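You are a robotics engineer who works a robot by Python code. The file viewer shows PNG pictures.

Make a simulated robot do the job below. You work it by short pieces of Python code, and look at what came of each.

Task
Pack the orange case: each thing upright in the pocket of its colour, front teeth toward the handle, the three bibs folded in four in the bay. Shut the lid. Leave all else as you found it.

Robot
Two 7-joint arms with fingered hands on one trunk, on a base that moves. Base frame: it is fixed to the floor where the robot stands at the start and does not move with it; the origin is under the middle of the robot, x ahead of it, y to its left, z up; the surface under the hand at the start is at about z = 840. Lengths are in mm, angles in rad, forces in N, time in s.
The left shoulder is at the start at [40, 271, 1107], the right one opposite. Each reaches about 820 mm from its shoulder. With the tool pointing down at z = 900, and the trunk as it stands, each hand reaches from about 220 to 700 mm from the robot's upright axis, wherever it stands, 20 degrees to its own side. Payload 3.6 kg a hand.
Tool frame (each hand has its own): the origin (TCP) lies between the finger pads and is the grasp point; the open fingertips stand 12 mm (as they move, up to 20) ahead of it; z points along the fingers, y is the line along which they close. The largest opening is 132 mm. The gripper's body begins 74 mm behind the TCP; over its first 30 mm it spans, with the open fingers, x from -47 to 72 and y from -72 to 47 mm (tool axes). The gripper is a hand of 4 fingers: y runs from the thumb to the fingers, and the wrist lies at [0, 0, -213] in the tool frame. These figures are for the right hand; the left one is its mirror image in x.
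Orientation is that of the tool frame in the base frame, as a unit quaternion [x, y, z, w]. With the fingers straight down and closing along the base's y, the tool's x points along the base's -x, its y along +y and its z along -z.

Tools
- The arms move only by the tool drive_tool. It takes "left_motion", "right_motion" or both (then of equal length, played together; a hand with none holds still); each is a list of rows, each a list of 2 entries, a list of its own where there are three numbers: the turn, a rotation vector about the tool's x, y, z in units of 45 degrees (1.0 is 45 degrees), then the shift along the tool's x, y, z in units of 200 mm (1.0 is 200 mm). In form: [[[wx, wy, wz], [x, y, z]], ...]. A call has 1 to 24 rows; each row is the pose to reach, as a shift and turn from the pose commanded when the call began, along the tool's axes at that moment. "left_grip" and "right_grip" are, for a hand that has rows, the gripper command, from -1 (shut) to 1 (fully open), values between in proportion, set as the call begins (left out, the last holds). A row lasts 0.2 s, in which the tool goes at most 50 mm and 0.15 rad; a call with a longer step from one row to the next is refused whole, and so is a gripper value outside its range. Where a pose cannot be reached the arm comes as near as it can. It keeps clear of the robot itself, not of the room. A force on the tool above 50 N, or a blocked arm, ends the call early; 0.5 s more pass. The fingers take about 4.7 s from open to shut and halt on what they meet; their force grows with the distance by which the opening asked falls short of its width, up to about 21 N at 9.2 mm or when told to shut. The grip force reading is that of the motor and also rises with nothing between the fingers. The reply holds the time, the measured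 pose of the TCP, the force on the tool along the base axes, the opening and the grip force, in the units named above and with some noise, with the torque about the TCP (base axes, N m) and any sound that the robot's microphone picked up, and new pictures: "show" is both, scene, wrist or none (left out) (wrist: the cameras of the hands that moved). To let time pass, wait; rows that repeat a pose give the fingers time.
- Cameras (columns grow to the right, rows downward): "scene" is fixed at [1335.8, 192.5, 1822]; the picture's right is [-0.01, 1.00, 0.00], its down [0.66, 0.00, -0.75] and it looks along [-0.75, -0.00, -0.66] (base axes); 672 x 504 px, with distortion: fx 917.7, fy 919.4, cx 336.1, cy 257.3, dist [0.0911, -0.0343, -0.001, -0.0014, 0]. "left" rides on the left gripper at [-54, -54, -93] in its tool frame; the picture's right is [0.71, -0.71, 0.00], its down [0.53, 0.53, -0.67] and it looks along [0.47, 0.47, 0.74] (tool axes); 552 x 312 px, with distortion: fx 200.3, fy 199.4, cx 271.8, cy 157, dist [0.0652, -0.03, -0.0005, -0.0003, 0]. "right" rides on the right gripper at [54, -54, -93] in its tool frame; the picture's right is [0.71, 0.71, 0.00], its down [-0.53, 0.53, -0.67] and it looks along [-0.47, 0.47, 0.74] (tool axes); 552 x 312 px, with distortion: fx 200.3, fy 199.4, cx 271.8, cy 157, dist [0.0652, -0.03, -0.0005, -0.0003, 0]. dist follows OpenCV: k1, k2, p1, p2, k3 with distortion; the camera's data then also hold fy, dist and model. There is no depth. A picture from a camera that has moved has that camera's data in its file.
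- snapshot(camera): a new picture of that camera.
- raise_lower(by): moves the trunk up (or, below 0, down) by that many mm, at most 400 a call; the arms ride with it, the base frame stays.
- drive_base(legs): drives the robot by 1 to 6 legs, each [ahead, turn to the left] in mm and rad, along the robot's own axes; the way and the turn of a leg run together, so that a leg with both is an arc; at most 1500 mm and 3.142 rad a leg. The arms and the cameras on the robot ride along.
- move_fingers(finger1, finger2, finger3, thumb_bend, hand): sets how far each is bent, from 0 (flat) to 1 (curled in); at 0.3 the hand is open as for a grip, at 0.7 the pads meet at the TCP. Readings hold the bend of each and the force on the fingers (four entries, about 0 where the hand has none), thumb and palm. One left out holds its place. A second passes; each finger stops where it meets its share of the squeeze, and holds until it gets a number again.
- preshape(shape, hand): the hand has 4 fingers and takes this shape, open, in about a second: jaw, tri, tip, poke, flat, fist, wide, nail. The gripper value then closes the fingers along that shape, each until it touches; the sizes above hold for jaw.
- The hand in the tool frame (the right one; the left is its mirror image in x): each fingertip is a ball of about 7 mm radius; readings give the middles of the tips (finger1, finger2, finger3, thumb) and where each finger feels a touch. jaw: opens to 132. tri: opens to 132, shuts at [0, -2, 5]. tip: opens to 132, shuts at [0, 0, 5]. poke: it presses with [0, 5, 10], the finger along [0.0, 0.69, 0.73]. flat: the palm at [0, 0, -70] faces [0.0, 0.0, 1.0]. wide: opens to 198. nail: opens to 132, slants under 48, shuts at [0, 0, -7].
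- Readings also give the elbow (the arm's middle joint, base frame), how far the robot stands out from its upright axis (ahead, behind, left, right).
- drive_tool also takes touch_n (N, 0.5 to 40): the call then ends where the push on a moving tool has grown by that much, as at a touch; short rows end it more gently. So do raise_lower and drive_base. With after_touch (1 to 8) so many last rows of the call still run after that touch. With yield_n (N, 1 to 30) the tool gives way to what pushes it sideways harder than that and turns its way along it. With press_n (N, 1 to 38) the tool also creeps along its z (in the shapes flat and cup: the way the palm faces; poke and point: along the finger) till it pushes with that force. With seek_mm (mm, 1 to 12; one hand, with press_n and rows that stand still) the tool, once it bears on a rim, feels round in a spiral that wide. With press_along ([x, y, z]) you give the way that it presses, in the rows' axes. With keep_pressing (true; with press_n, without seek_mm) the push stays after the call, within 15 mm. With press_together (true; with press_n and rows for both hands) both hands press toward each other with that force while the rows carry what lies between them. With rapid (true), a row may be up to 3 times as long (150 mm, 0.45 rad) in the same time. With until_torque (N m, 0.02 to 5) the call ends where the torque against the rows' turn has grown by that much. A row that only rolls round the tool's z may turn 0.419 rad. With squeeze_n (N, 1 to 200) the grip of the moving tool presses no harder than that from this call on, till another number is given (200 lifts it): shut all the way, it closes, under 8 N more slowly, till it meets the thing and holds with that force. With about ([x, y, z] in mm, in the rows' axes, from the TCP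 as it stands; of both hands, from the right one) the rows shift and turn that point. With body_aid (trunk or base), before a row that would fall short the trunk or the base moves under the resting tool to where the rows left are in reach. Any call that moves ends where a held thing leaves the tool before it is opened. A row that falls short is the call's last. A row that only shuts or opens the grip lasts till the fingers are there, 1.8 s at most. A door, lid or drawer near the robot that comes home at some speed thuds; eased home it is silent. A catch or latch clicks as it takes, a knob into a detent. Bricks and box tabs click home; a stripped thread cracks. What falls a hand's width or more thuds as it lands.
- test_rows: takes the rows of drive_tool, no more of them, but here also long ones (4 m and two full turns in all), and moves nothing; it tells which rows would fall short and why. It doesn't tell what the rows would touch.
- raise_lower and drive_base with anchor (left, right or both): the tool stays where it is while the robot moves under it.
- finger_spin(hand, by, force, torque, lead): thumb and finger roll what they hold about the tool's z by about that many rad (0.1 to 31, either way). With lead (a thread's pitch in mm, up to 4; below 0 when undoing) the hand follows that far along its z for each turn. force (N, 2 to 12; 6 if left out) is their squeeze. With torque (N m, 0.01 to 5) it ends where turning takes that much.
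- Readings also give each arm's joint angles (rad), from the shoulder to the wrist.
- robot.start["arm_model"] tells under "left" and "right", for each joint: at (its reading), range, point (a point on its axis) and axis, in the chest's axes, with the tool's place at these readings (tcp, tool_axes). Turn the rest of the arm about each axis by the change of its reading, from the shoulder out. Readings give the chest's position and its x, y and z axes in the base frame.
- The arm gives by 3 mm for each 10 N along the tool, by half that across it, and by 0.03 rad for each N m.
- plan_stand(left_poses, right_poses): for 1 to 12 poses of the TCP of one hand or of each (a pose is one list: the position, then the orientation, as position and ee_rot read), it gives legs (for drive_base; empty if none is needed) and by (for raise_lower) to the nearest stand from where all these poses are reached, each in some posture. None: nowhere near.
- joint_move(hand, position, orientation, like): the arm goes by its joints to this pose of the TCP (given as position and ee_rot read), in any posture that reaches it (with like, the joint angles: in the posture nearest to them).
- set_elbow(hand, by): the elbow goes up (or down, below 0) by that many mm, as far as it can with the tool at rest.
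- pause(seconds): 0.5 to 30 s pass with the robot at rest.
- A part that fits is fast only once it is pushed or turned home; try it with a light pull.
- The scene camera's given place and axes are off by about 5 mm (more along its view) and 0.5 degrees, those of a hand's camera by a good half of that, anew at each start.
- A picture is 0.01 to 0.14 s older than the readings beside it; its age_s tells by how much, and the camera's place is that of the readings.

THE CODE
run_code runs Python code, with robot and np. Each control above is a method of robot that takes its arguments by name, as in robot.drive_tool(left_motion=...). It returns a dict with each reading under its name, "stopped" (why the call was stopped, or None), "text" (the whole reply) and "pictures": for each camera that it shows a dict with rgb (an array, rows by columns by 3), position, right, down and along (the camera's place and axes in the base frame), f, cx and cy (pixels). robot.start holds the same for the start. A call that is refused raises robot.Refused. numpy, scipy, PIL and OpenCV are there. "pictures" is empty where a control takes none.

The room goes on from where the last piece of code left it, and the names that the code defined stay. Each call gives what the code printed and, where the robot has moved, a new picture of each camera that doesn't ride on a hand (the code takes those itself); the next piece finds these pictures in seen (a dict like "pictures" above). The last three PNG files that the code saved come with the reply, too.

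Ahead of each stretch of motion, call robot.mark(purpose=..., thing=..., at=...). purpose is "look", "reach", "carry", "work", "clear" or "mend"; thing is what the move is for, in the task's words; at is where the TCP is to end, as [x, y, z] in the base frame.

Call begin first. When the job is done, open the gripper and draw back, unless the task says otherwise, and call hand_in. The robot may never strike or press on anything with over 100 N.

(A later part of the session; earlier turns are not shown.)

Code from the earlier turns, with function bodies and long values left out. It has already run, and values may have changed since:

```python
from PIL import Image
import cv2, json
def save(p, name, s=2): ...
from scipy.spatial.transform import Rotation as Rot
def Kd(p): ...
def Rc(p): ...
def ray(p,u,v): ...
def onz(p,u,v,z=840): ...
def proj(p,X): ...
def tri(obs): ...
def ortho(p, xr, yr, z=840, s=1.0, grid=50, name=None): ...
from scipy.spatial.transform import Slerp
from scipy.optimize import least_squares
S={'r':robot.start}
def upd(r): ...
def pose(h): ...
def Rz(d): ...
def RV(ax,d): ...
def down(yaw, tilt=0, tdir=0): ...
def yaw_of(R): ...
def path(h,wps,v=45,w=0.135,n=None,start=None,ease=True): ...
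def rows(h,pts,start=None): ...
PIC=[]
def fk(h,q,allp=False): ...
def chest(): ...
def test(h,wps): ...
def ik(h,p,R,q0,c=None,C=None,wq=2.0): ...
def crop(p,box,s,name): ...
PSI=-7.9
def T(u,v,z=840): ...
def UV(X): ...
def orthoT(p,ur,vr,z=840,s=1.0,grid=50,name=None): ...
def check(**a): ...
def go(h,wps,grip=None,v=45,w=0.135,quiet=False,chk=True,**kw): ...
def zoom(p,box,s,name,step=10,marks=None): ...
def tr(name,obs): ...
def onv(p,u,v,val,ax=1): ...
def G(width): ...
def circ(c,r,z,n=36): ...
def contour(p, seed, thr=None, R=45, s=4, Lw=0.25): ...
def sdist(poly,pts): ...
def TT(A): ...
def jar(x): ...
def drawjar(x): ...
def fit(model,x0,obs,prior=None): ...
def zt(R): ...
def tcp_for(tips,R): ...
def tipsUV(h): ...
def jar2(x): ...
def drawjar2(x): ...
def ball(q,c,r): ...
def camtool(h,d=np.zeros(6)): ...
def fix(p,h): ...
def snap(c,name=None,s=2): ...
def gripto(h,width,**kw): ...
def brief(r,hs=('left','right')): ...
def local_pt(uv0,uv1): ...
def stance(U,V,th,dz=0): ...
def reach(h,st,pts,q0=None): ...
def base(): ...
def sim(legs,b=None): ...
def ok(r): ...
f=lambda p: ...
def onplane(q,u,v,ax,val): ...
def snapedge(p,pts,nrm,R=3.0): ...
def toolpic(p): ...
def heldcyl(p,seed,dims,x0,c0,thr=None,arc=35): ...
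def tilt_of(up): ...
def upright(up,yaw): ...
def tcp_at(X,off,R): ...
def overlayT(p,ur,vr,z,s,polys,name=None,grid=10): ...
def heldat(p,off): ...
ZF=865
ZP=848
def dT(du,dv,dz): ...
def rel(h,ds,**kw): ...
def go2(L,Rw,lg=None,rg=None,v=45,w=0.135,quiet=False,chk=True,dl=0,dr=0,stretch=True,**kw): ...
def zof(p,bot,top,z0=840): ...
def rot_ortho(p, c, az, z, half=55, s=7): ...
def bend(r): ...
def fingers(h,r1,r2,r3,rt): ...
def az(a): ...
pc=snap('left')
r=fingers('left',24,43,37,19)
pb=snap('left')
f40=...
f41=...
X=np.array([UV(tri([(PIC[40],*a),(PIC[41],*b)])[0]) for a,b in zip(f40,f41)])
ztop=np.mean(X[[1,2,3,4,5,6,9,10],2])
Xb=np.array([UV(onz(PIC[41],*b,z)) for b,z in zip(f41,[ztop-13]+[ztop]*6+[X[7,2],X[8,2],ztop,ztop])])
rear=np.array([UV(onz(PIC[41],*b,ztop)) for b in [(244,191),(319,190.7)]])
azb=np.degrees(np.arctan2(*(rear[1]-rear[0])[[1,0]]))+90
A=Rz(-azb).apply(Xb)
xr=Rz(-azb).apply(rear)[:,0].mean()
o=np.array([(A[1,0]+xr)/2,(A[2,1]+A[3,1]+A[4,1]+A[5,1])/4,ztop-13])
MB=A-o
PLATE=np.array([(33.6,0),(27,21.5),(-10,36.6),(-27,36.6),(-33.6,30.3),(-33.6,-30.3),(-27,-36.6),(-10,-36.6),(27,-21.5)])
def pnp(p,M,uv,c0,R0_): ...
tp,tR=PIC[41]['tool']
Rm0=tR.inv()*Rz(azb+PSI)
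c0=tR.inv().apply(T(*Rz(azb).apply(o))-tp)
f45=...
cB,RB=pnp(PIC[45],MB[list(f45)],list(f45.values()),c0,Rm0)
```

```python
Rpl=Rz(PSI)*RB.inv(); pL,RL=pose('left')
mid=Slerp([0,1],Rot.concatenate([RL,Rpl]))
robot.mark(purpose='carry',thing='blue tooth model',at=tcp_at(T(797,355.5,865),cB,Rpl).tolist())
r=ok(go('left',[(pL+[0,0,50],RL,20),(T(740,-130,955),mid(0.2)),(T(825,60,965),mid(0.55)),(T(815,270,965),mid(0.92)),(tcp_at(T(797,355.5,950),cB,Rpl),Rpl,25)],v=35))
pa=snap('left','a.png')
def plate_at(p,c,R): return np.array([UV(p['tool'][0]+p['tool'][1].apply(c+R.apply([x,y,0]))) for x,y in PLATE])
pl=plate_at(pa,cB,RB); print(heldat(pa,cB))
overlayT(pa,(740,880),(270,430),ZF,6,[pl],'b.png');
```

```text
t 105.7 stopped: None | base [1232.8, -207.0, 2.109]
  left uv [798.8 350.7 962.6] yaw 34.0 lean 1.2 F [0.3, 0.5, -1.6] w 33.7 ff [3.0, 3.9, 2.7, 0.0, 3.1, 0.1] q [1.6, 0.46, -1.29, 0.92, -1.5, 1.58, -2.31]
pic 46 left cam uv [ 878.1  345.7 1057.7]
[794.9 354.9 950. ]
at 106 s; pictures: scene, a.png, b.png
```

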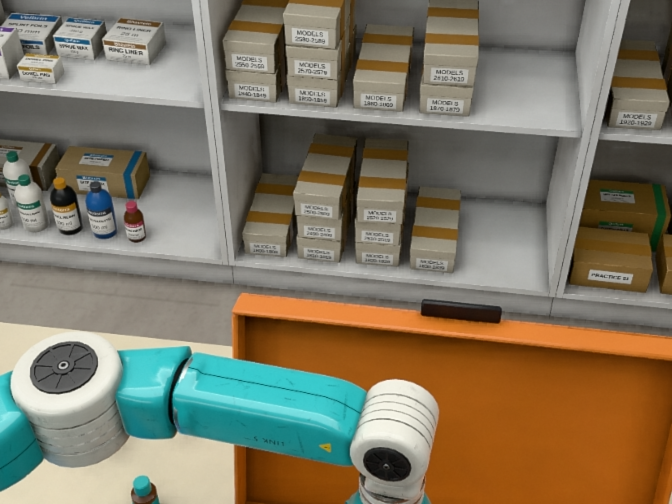

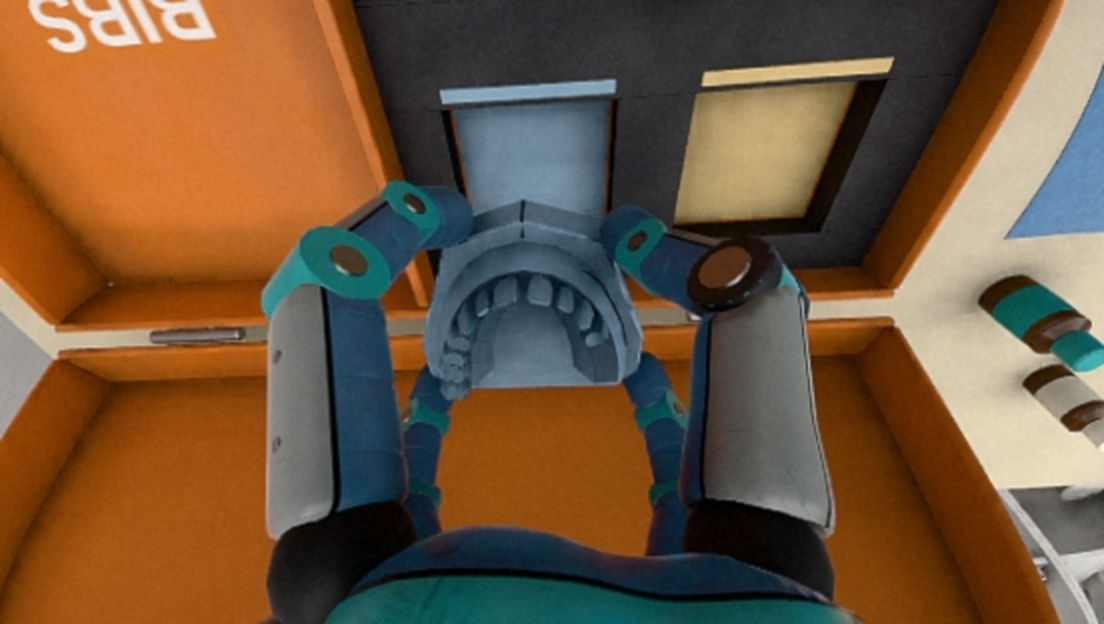

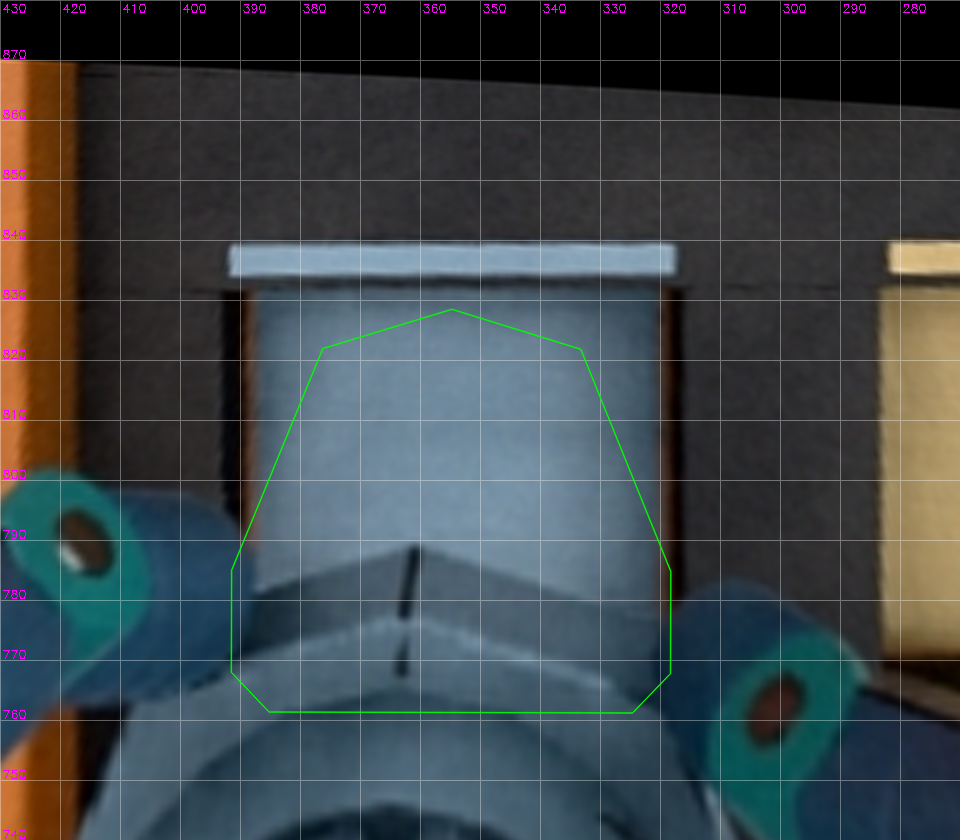

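```python
r=ok(rel('left',[(1.7,-0.3,-55,25),(1.7,-0.3,-78,12)]))
pa=snap('left')
pl=plate_at(pa,cB,RB); print(heldat(pa,cB))
a=overlayT(pa,(740,880),(290,420),ZF,6,[pl]); b=zoom(pa,(195,75,335,215),6,None,marks=[TT(np.vstack([pl,pl[:1]])),TT(np.vstack([pl,pl[:1]])+[0,0,13])])
Image.fromarray(np.hstack([a,b])).save('b.png')
```

```text
t 107.9 stopped: None | base [1232.8, -206.9, 2.109]
  left uv [798.9 349.6 885.4] yaw 34.2 lean 0.8 F [0.2, 0.6, -1.4] w 33.7 ff [2.9, 3.9, 2.6, 0.0, 3.1, 0.0] q [1.49, 0.42, -1.34, 0.92, -1.56, 1.46, -2.3]
pic 47 left cam uv [879.2 344.3 980.1]
[795.3 353.6 872.9]
at 108 s; pictures: scene, b.png
```

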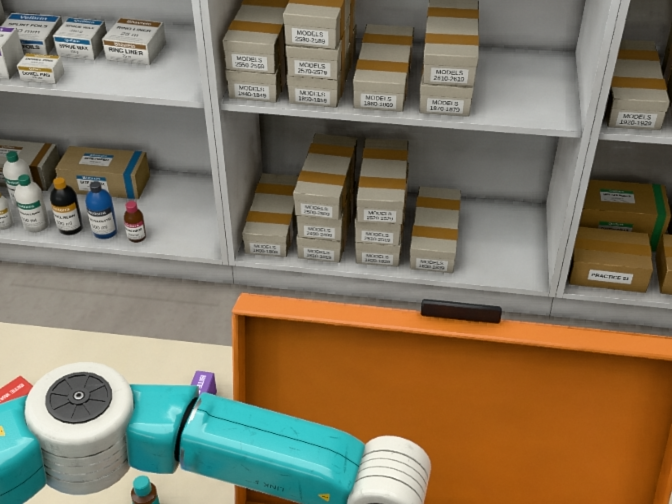

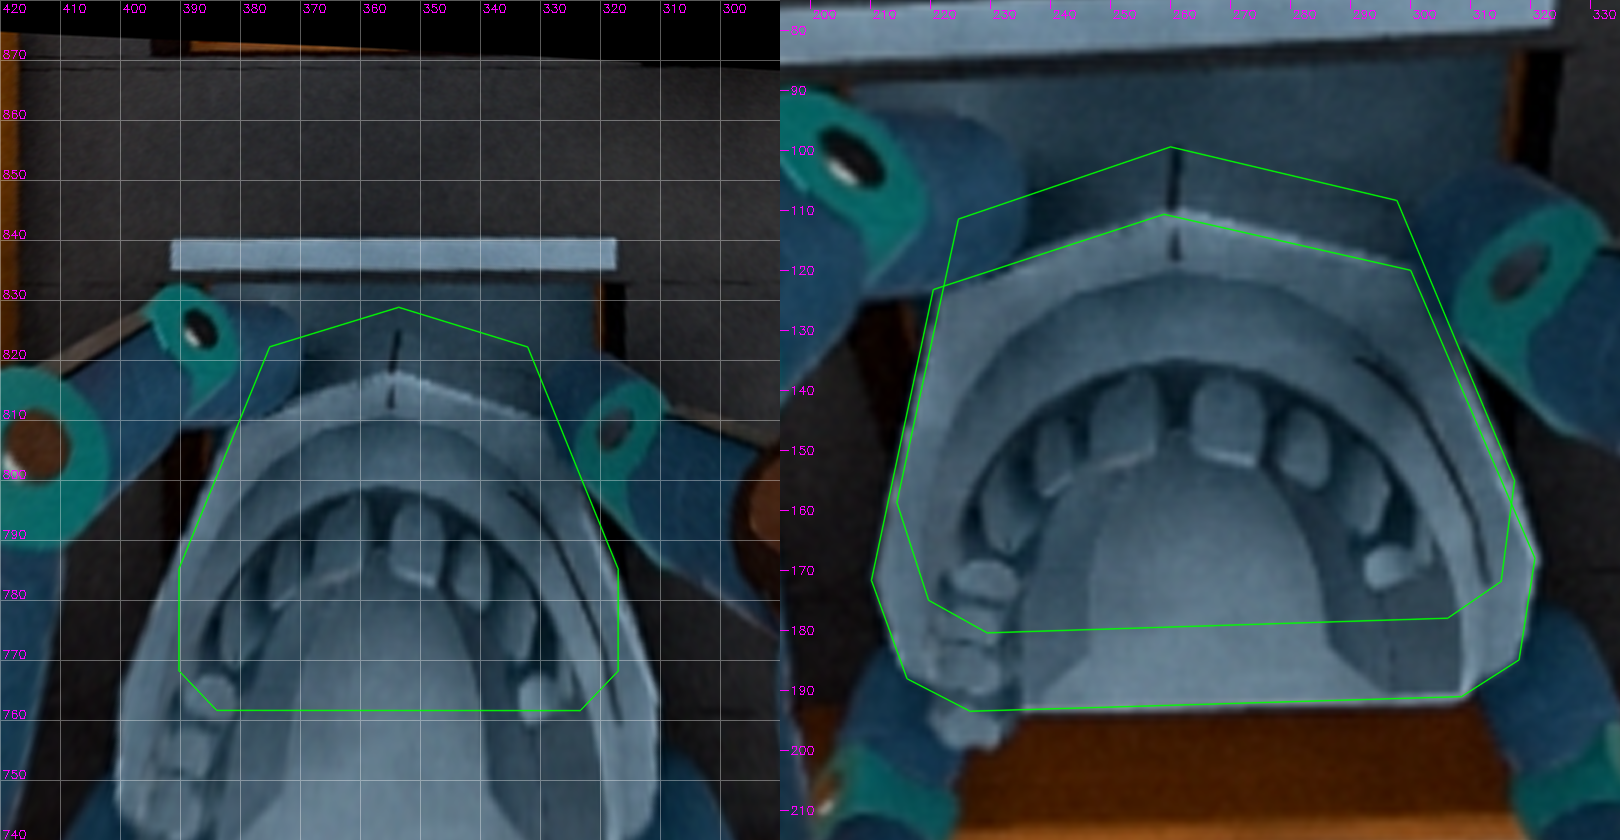

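```python
r=rel('left',[(2.3,0.9,-3,3),(2.3,0.9,-16,3)],touch_n=2)
pa=snap('left','a.png')
pl=plate_at(pa,cB,RB); print(heldat(pa,cB)); print(S['r'].get('left_touch'))
overlayT(pa,(740,880),(290,420),ZF,6,[pl],'b.png');
```

```text
t 109.4 stopped: stopped in row 5 (left hand): the force on the tool changed by as much as was asked; the commanded pose now lies on the row's line, as far along as the tool got | base [1232.8, -206.9, 2.109]
  left uv [801.7 350.1 877.7] yaw 34.1 lean 0.8 F [0.0, 0.8, -1.2] w 34.0 ff [2.8, 4.0, 2.5, 0.0, 3.1, 0.0] q [1.48, 0.41, -1.35, 0.91, -1.57, 1.44, -2.3]
pic 48 left cam uv [881.9 345.  972.2]
[797.9 354.3 865.1]
[[-33.4, 1.5, 8.0], [-0.3, 52.5, 7.2], [43.9, 1.4, 5.6], [-1.9, -25.5, 8.2]]
at 109 s; pictures: scene, a.png, b.png
```

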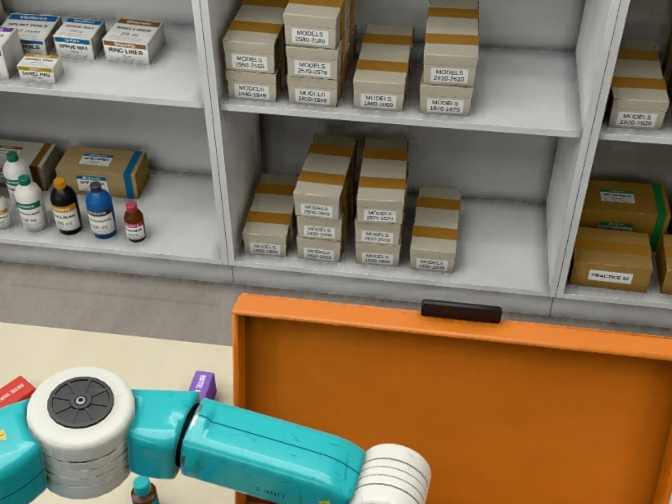

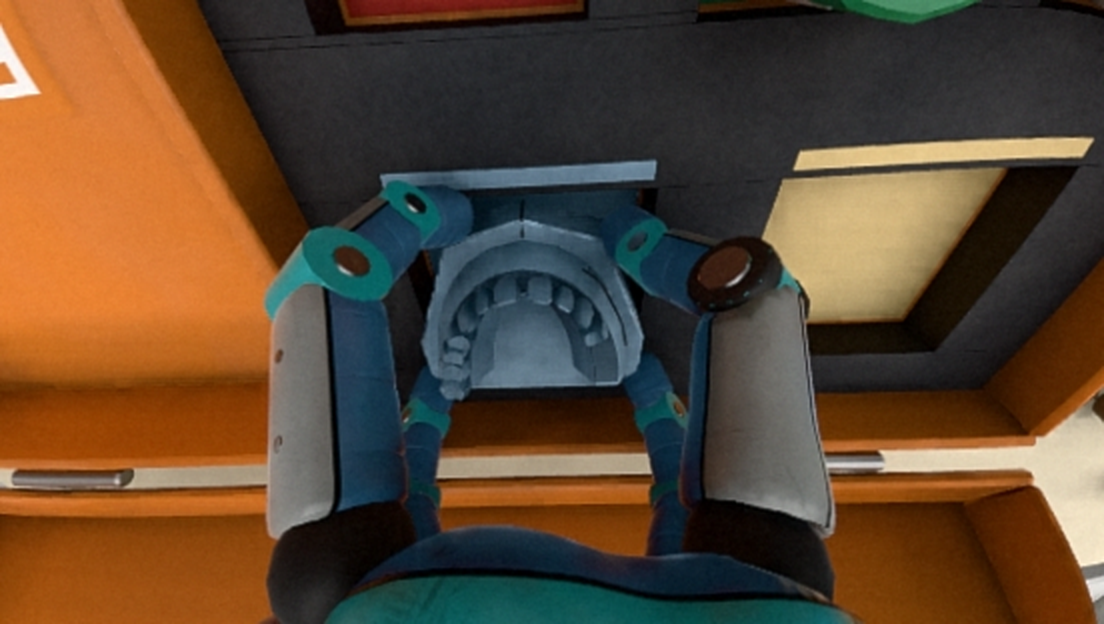

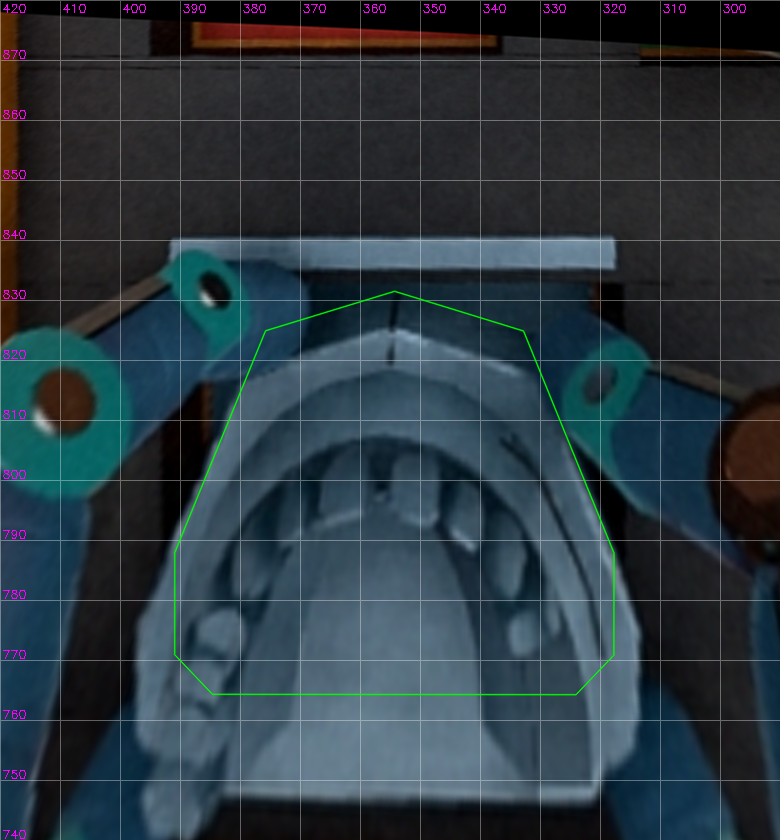

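```python
robot.mark(purpose='clear',thing='blue tooth model',at=T(802,350,950).tolist())
r=fingers('left',43,62,55,36)
pa=snap('left','a.png')
overlayT(pa,(740,880),(290,420),ZP+13,6,[],'b.png');
```

```text
tips [[-42.7, 0.1, 6.9], [0.3, 62.1, 4.7], [56.9, -0.1, 6.1], [0.4, -37.2, 5.4]] ff [0.0, 0.0, 0.0, 0.0, 0.1, 0.0] None
pic 49 left cam uv [881.7 345.  972.6]
at 111 s; pictures: scene, a.png, b.png
```

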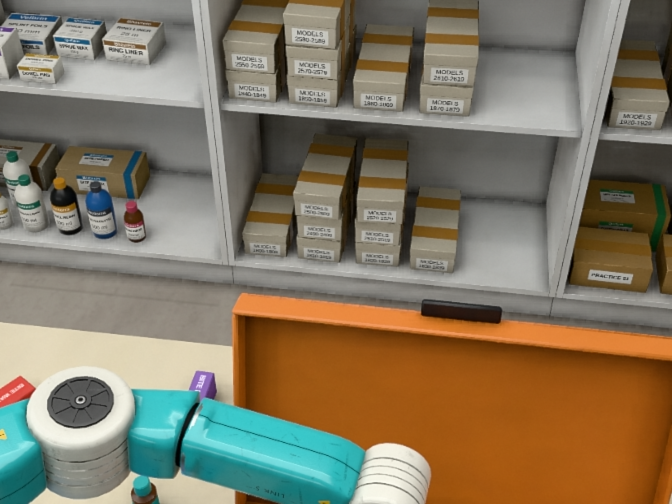

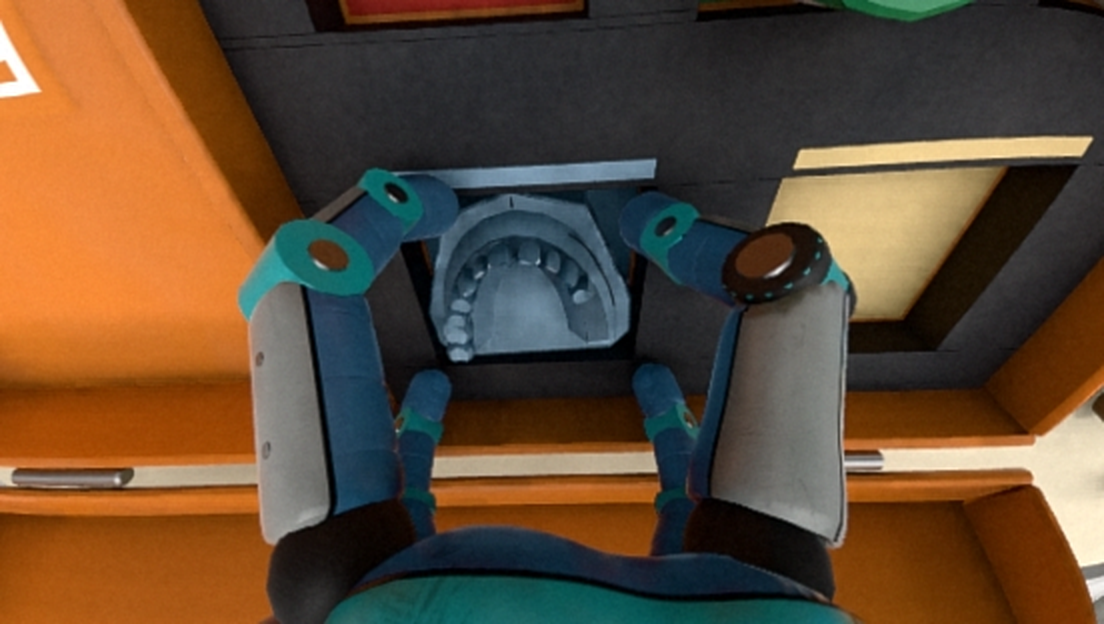

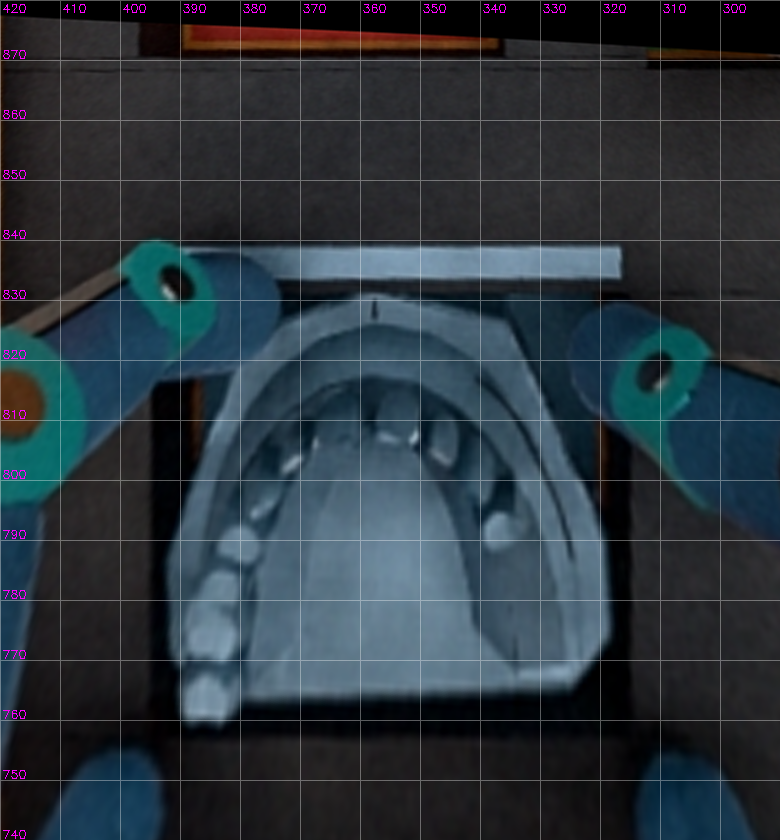

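```python
pL,RL=pose('left')
def via_out(yaw0,yaw1): return [(pL+[0,0,70],RL,25),(T(830,250,965),down(yaw0+(yaw1-yaw0)*.15)),(T(800,40,970),down(yaw0+(yaw1-yaw0)*.45))]
for y in (33.2,213.2):
    w=via_out(34,y)+[(T(526,-277,960),down(y)),(T(526,-277,854),down(y))]
    pts=path('left',w); idx=np.unique(np.linspace(0,len(pts)-1,min(24,len(pts))).round().astype(int))
    print(y,robot.test_rows(left_motion=rows('left',[pts[i] for i in idx]))['text'].split('\n')[0])
    q=np.array(S['r']['left_joint angles'])
    for p,R in pts: q,e=ik('left',p,R,q)
    print(np.round(q,2).tolist(),e)
```

```text
33.2 left hand would fall short: row 17, 18, 19, 20, 21, 22 (row 17: joint 7 at its end (1 is at the shoulder); short by 20.0 mm and 0.0 rad; another posture of the arm reaches the last pose; with body_aid the robot looks for a place from which the rows are in reach)
[1.22, 1.96, -1.91, 1.7, -1.51, 0.84, -3.0] 50.85816788155868
213.2 every row is in reach
[0.9, 1.9, -1.63, 1.42, -1.04, 0.94, -0.42] 0.004155591142846
at 111 s; pictures: scene
```

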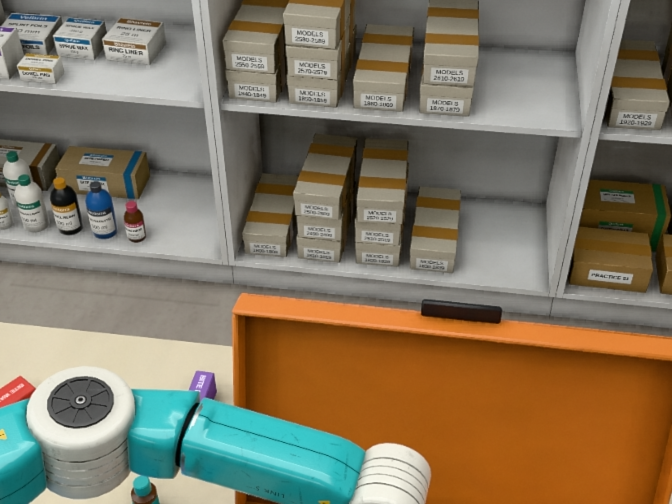

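```python
Ry=down(213.2)
robot.mark(purpose='reach',thing='yellow tooth model',at=T(526,-277,854).tolist())
r=ok(go('left',via_out(34,213.2)+[(T(540,-262,965),Ry),(T(526,-277,950),Ry)]))
pa=snap('left','a.png')
r=fingers('left',45,45,57,57)
r=ok(go('left',[(T(526,-277,895),Ry)],v=20))
pb=snap('left')
Image.fromarray(np.hstack([zoom(pa,(220,35,330,135),7,None),zoom(pb,(215,60,335,176),6,None,step=10)[:700].copy() if False else cv2.resize(zoom(pb,(210,55,342,175),35/6,None),(770,700))])).save('b.png')
```

```text
t 117.7 stopped: None | base [1232.8, -206.9, 2.109]
  left uv [ 526.2 -276.7  949.3] yaw -146.6 lean 0.3 F [0.1, 0.9, -0.6] w 41.1 ff [0.1, 0.0, 0.0, 0.0, 0.0, 0.0] q [1.03, 2.04, -1.5, 1.46, -1.1, 1.21, -0.39]
pic 50 left cam uv [ 442.3 -274.1 1042.4]
tips [[-45.7, 0.0, 6.3], [-0.7, 48.9, 6.7], [56.9, -0.1, 6.1], [-0.3, -59.8, 5.2]] ff [0.0, 0.0, 0.1, 0.0, 0.0, 0.0] None
t 120.0 stopped: None | base [1232.8, -207.0, 2.109]
  left uv [ 526.9 -277.2  895. ] yaw -146.6 lean 0.2 F [-0.1, 1.3, -0.8] w 59.6 ff [0.0, 0.0, 0.0, 0.0, 0.0, 0.0] q [0.96, 1.98, -1.57, 1.46, -1.08, 1.04, -0.4]
pic 51 left cam uv [ 443.6 -274.2  988.8]
at 120 s; pictures: scene, a.png, b.png
```

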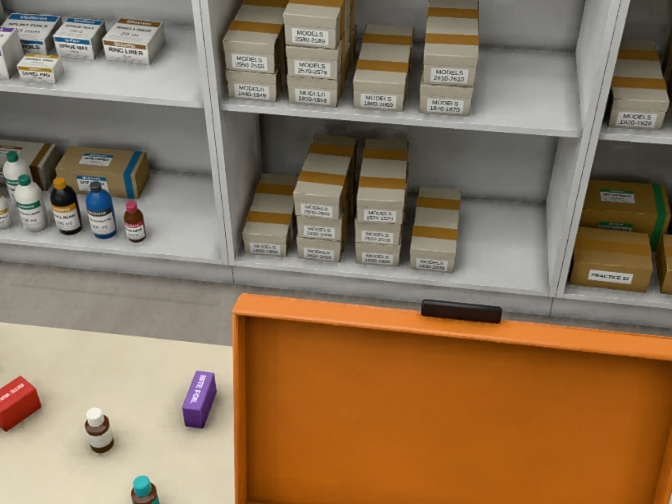

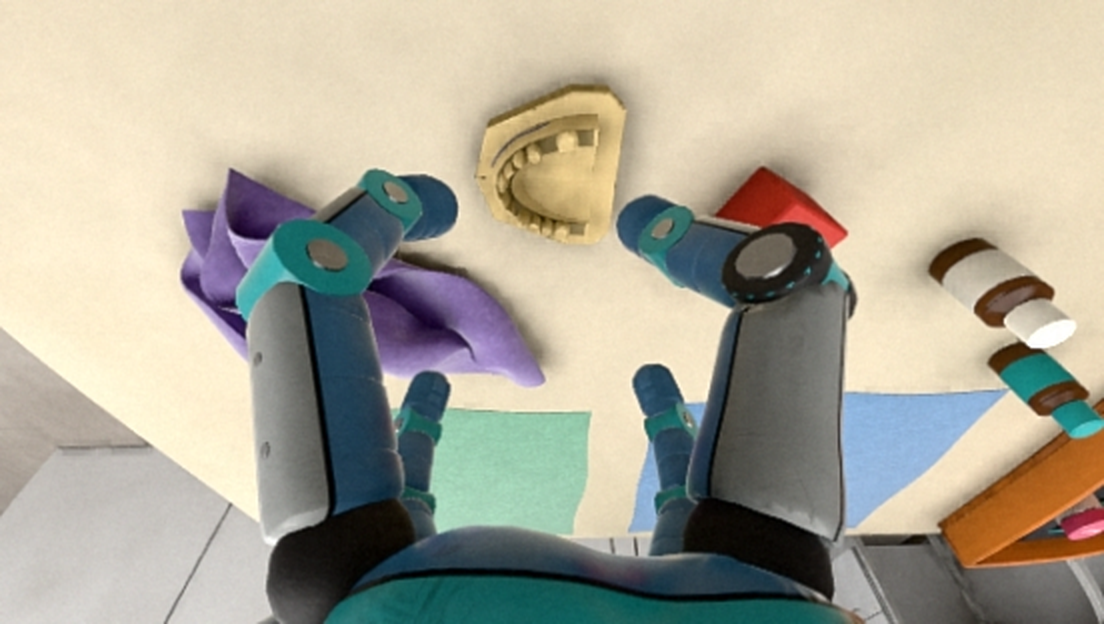

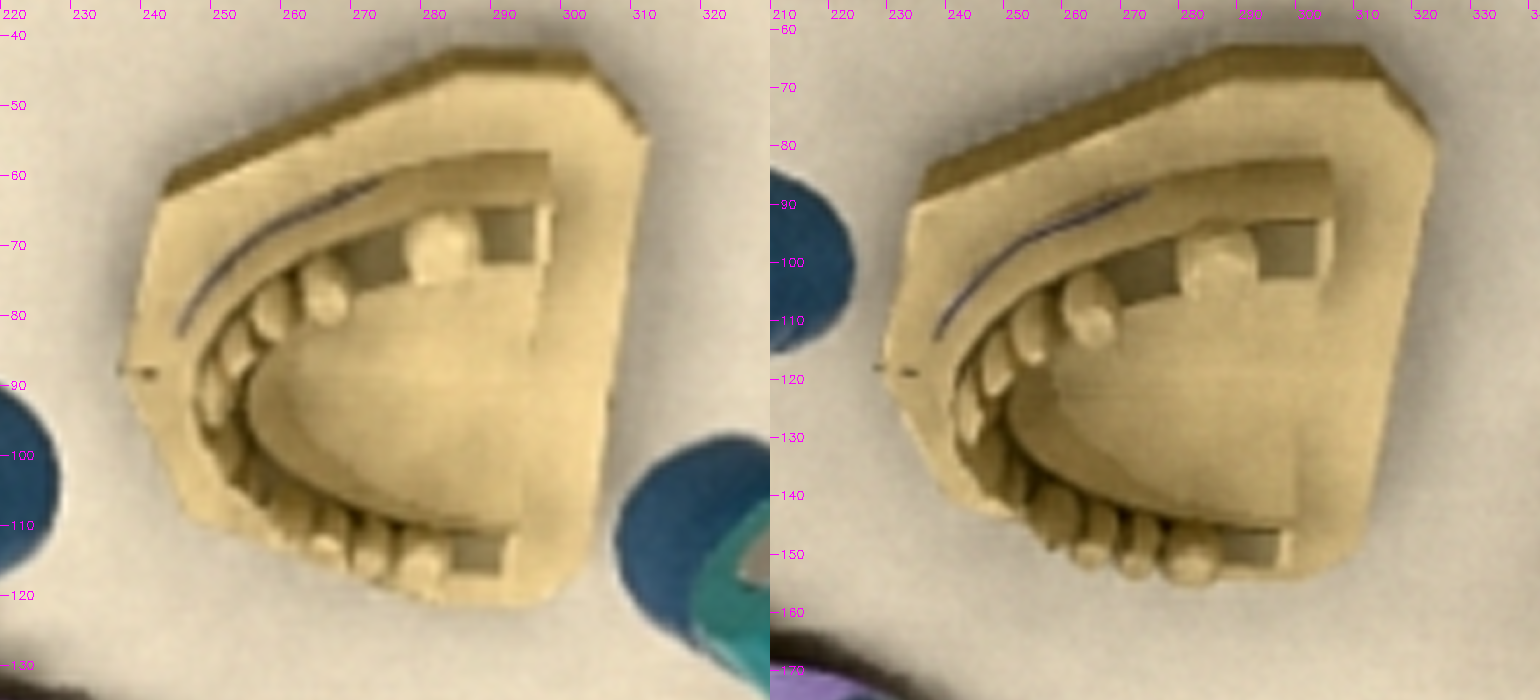

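```python
MY=np.array([(33.6,0,13),(27.3,-21.6,13),(-9.9,-36.5,13),(-26.4,-36.3,13),(-33.6,-30.8,13),(-33.6,30.8,13),(27.3,21.6,13)])
f50=[(237.7,88),(243,63.3),(285.5,45.8),(304,46),(312.5,54.5),(303.3,115.5),(247,109)]
f51=[(229.3,118),(235,90),(289,68.7),(314.5,68.3),(324.3,79),(311.5,149),(241.5,141.5)]
def W(M,x): return TT(Rz(x[3]).apply(M)+x[:3])
s=least_squares(lambda d:np.concatenate([(proj(PIC[i],W(MY,d+[526,-277,841,-94]))-f).ravel() for i,f in [(50,f50),(51,f51)]]),np.zeros(4)); xy=s.x+[526,-277,841,-94]; print(xy,np.std(s.fun))
print(Rz(-xy[3]).apply(np.array([UV(onz(PIC[51],*b,xy[2]+13)) for b in f51])-xy[:3]))
```

```text
[ 524.9 -278.7  840.1  -94.1] 0.6519715256119064
[[ 34.1   0.3  13. ]
 [ 27.  -22.   13. ]
 [ -9.6 -36.5  13. ]
 [-26.  -36.7  13. ]
 [-33.6 -29.9  13. ]
 [-33.7  30.9  13. ]
 [ 26.9  23.1  13. ]]
at 120 s; pictures: none, as the robot has not moved
```

```python
cy=xy[:2]-1.0*az(xy[3]); Ry=down(xy[3]-90+45+PSI+360)
r=ok(go('left',[(T(*cy,875),Ry,20),(T(*cy,854.5),Ry,10)]))
r=fingers('left',26,28,38,40); print(r.get('left_touch'))
pa=snap('left','a.png')
```

```text
t 121.1 stopped: None | base [1232.8, -206.9, 2.109]
  left uv [ 524.7 -277.6  854. ] yaw -147.2 lean 0.4 F [0.1, 0.6, -0.2] w 59.6 ff [0.0, 0.0, 0.0, 0.1, 0.0, 0.0] q [0.9, 1.9, -1.62, 1.41, -1.04, 0.95, -0.44]
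tips [[-36.2, 0.6, 6.2], [-0.2, 46.9, 6.1], [43.3, -0.2, 7.0], [0.3, -38.6, 5.6]] ff [1.1, 5.3, 1.7, 0.0, 5.7, 0.1] None
[[-31.3, 2.9, 5.7], [-1.2, 42.4, 6.4], [38.7, 3.1, 7.4], [-0.1, -35.9, 6.2]]
pic 52 left cam uv [ 440.5 -273.9  947.7]
at 122 s; pictures: scene, a.png
```

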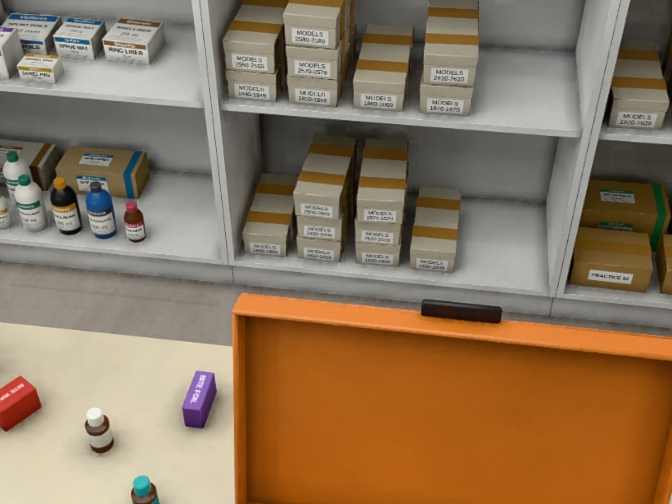

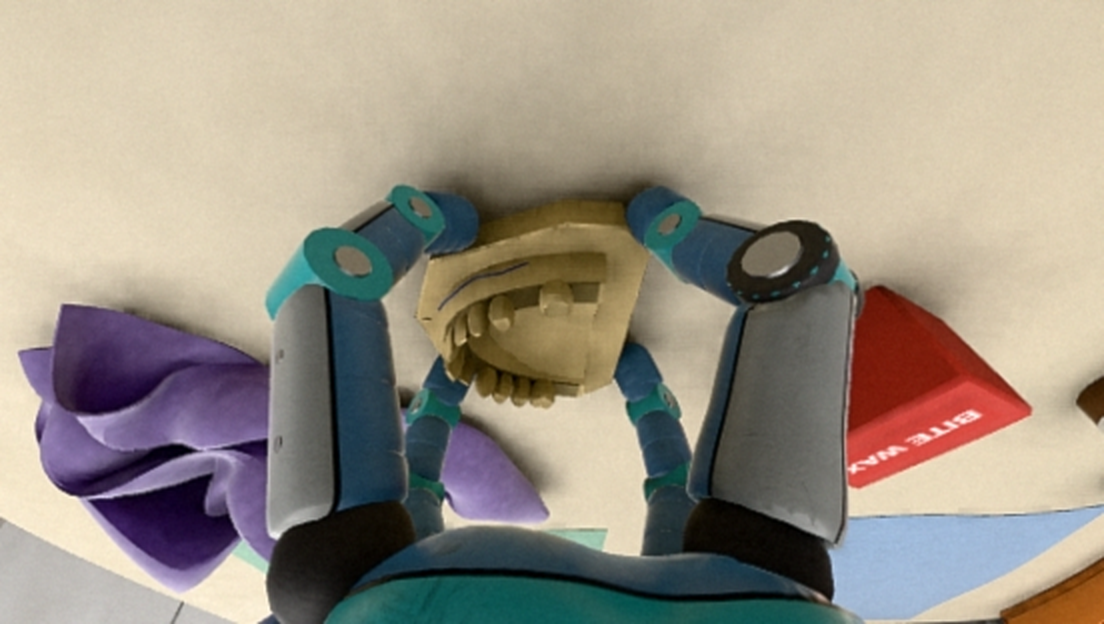

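```python
robot.mark(purpose='carry',thing='yellow tooth model',at=T(797,245,878).tolist())
r=rel('left',[(0,0,15,6)]); print(r.get('left_touch'))
pb=snap('left')
Image.fromarray(np.hstack([zoom(pa,(195,85,335,210),6,None),zoom(pb,(195,85,335,210),6,None)])).save('a.png')
```

```text
t 123.4 stopped: None | base [1232.8, -206.9, 2.109]
  left uv [ 524.4 -277.7  869.5] yaw -147.2 lean 0.3 F [0.4, 0.6, -1.5] w 44.4 ff [3.0, 3.6, 1.0, 0.1, 0.1, 0.1] q [0.92, 1.92, -1.59, 1.42, -1.05, 0.99, -0.43]
[[-31.6, 3.1, 5.4], [-1.2, 40.1, 6.6], [38.1, 3.1, 6.9], None]
pic 53 left cam uv [ 440.5 -274.   962.4]
at 123 s; pictures: scene, a.png
```

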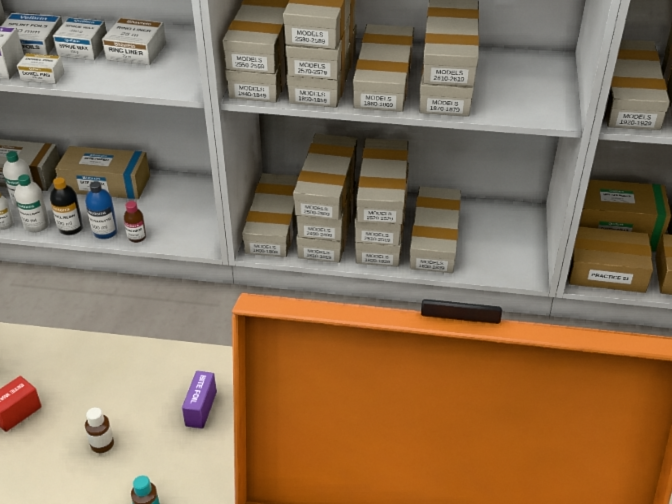

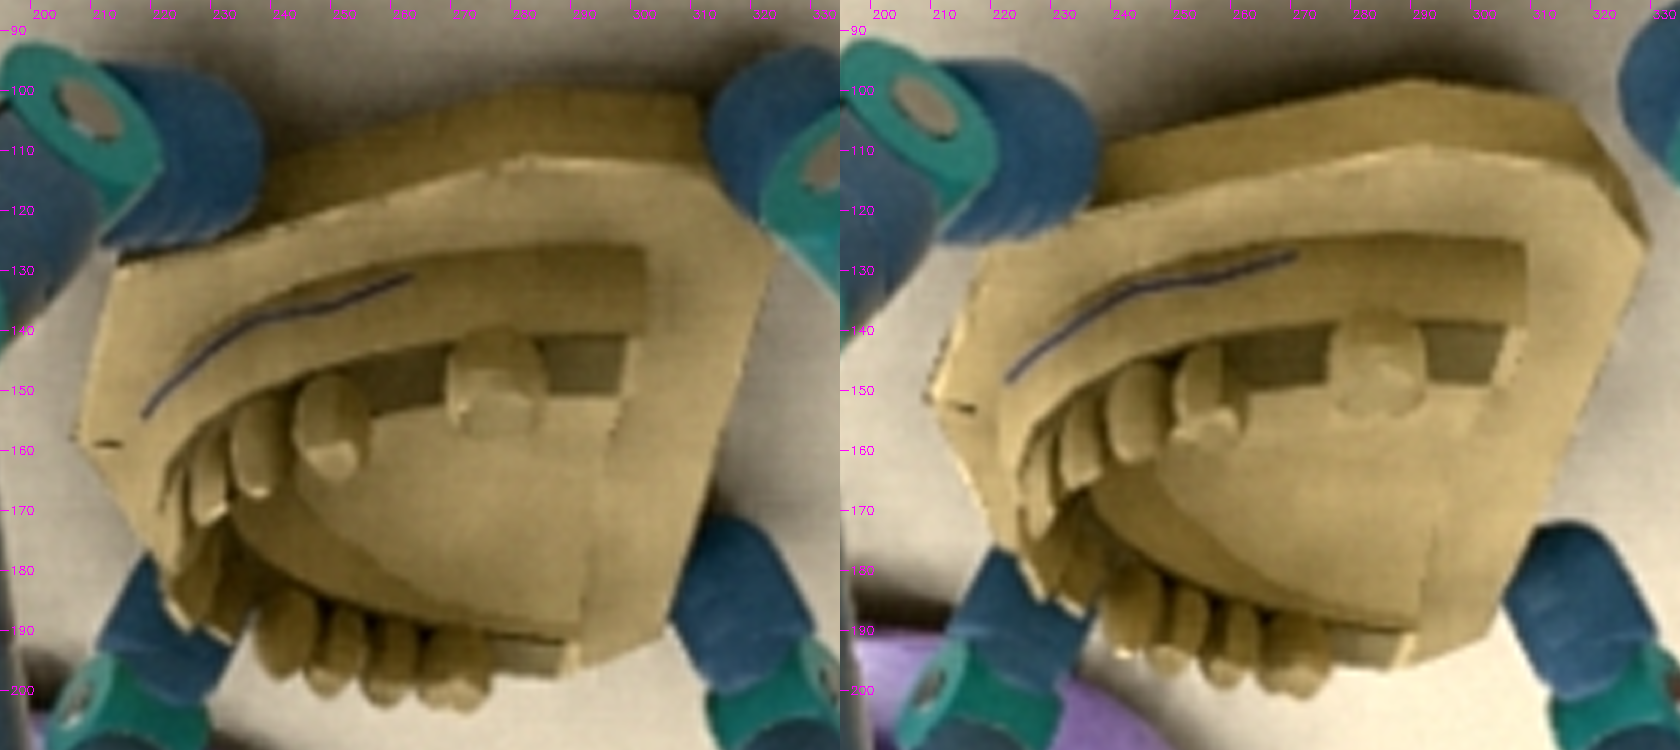

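```python
print(S['r']['left_fingertips'],S['r']['left_bend'])
r=fingers('left',24,31,31,26); print(r.get('left_touch'))
r=rel('left',[(0,0,10,5)]); print(r.get('left_touch'),r['left_fingertips'])
pb=snap('left')
zoom(pb,(195,85,335,210),7,'a.png');
```

```text
[[-36.6, -0.3, 5.7], [-0.3, 45.1, 7.0], [43.4, -0.5, 6.0], [0.2, -47.2, 5.2]] [0.52, 0.47, 0.48, 0.45]
tips [[-36.1, -0.6, 6.1], [0.3, 46.8, 5.9], [40.3, 0.1, 5.5], [0.3, -37.6, 5.6]] ff [2.0, 6.0, 1.9, 0.1, 5.5, 0.0] None
[[-30.8, 3.4, 6.1], [-1.8, 42.9, 5.8], [35.1, 3.4, 4.9], [-0.5, -33.9, 6.2]]
t 125.1 stopped: None | base [1232.8, -206.9, 2.109]
  left uv [ 524.5 -277.8  880. ] yaw -147.2 lean 0.3 F [0.3, 0.5, -1.5] w 37.4 ff [2.0, 5.9, 1.9, 0.0, 5.5, 0.0] q [0.92, 1.94, -1.58, 1.43, -1.06, 1.02, -0.43]
[[-30.9, 2.2, 5.8], [-1.1, 44.1, 5.4], [34.7, 2.8, 4.5], [0.3, -34.3, 6.5]] [[-36.1, -0.6, 6.1], [0.3, 46.8, 5.9], [40.3, 0.1, 5.5], [0.3, -37.6, 5.6]]
pic 54 left cam uv [ 440.6 -274.   972.9]
at 125 s; pictures: scene, a.png
```

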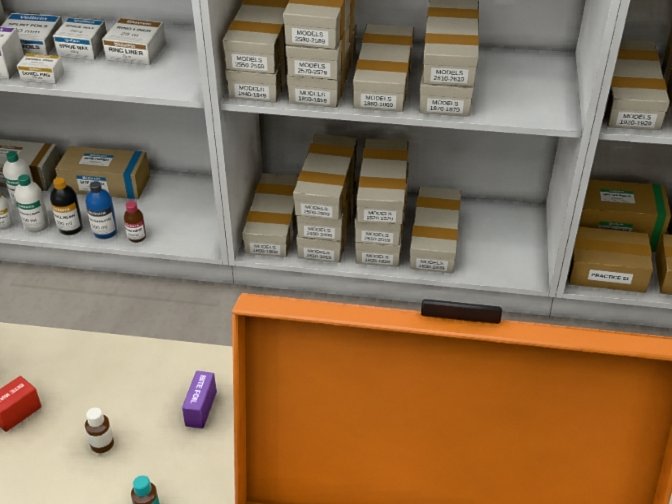

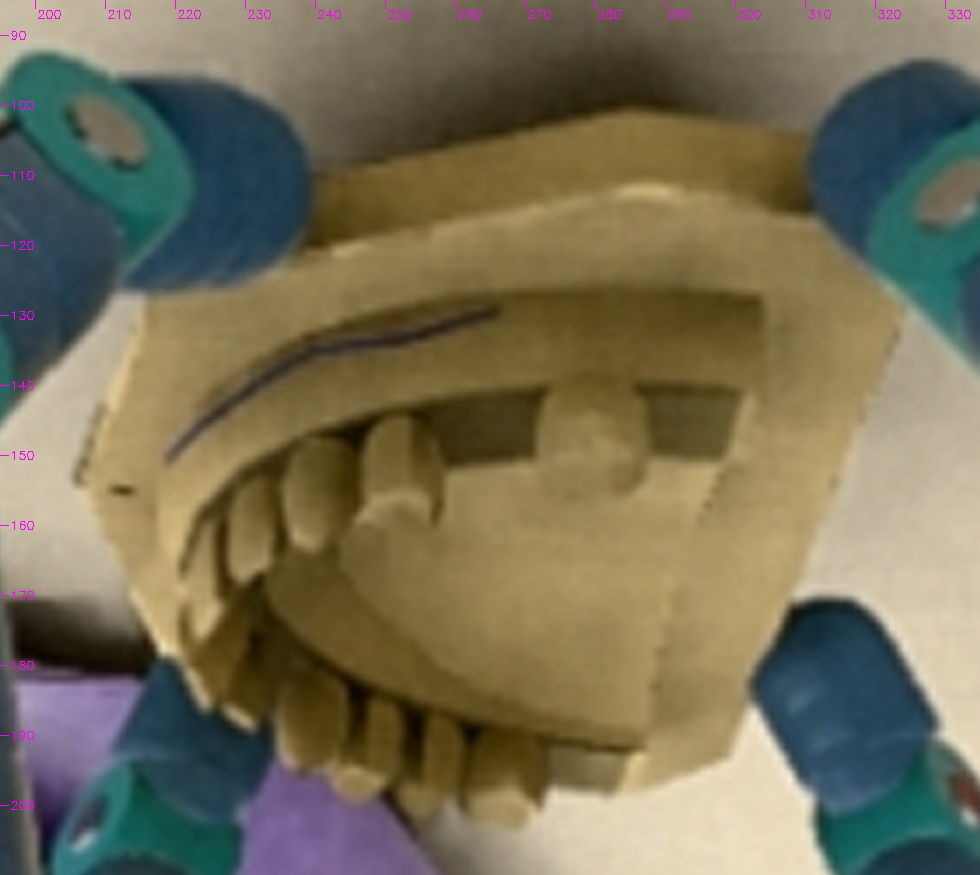

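```python
ex=Rz(-xy[3]).apply(np.array([UV(onz(PIC[51],*b,xy[2]+z)) for b,z in [((238.3,113.3),17.6),((275,87.3),17.6),((305.7,82.3),13),((234,118.8),13)]])-xy[:3]); print(ex)
M=np.vstack([[(34,0.2,13),(-9.7,-36.5,13),(-9.7,-36.5,0),(-33.6,-30,13),(-33.7,30.9,13)],ex])
uv=[(206.5,154.3),(286.5,112),(285.5,100.3),(324.5,128.5),(299,193),(218.7,150.7),(266,129.3),(304,127.3),(212.5,155)]
tp,tR=PIC[52]['tool']; cY,RY=pnp(PIC[54],M,uv,tR.inv().apply(T(*xy[:3])-tp),tR.inv()*Rz(xy[3]+PSI)); print(cY)
Rpl=Rz(PSI)*RY.inv(); pL,RL=pose('left'); mid=Slerp([0,1],Rot.concatenate([RL,Rpl])); print(yaw_of(Rpl),zt(Rpl)*100)
wy=[(pL+[0,0,60],RL,20),(T(600,-220,965),mid(0.2)),(T(800,30,970),mid(0.75)),(T(810,180,965),Rpl),(tcp_at(T(797.5,245,945),cY,Rpl),Rpl,25)]
q=np.array(S['r']['left_joint angles'])
for p,R in path('left',wy): q,e=ik('left',p,R,q)
print(np.round(q,2).tolist(),e)
```

```text
[[ 25.8  -6.5  17.6]
 [ -0.7 -26.2  17.6]
 [-21.5 -27.8  13. ]
 [ 30.5   0.9  13. ]]
pnp [-3.1 10.2  1.  -0.8  0.3  9.2] rms 0.6
[-1.5 10.4 16.5]
-44.019805528238926 [  -0.2   -0.7 -100. ]
[1.47, 0.85, -1.23, 1.58, -1.53, 1.59, 2.86] 0.00564717922456511
at 125 s; pictures: none, as the robot has not moved
```

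```python
r=ok(go('left',wy,v=35))
pa=snap('left','a.png')
pl=plate_at(pa,cY,RY); print(heldat(pa,cY))
overlayT(pa,(735,875),(170,320),ZF,6,[pl],'b.png');
```

```text
t 130.4 stopped: None | base [1232.8, -206.9, 2.109]
  left uv [789.4 237.6 962.1] yaw -44.0 lean 0.2 F [0.0, 0.8, -1.7] w 37.4 ff [2.1, 5.9, 1.9, 0.0, 5.6, 0.0] q [1.49, 0.86, -1.27, 1.59, -1.51, 1.56, 2.87]
pic 55 left cam uv [ 802.5  154.5 1055.7]
[795.7 243.3 946.3]
at 130 s; pictures: scene, a.png, b.png
```

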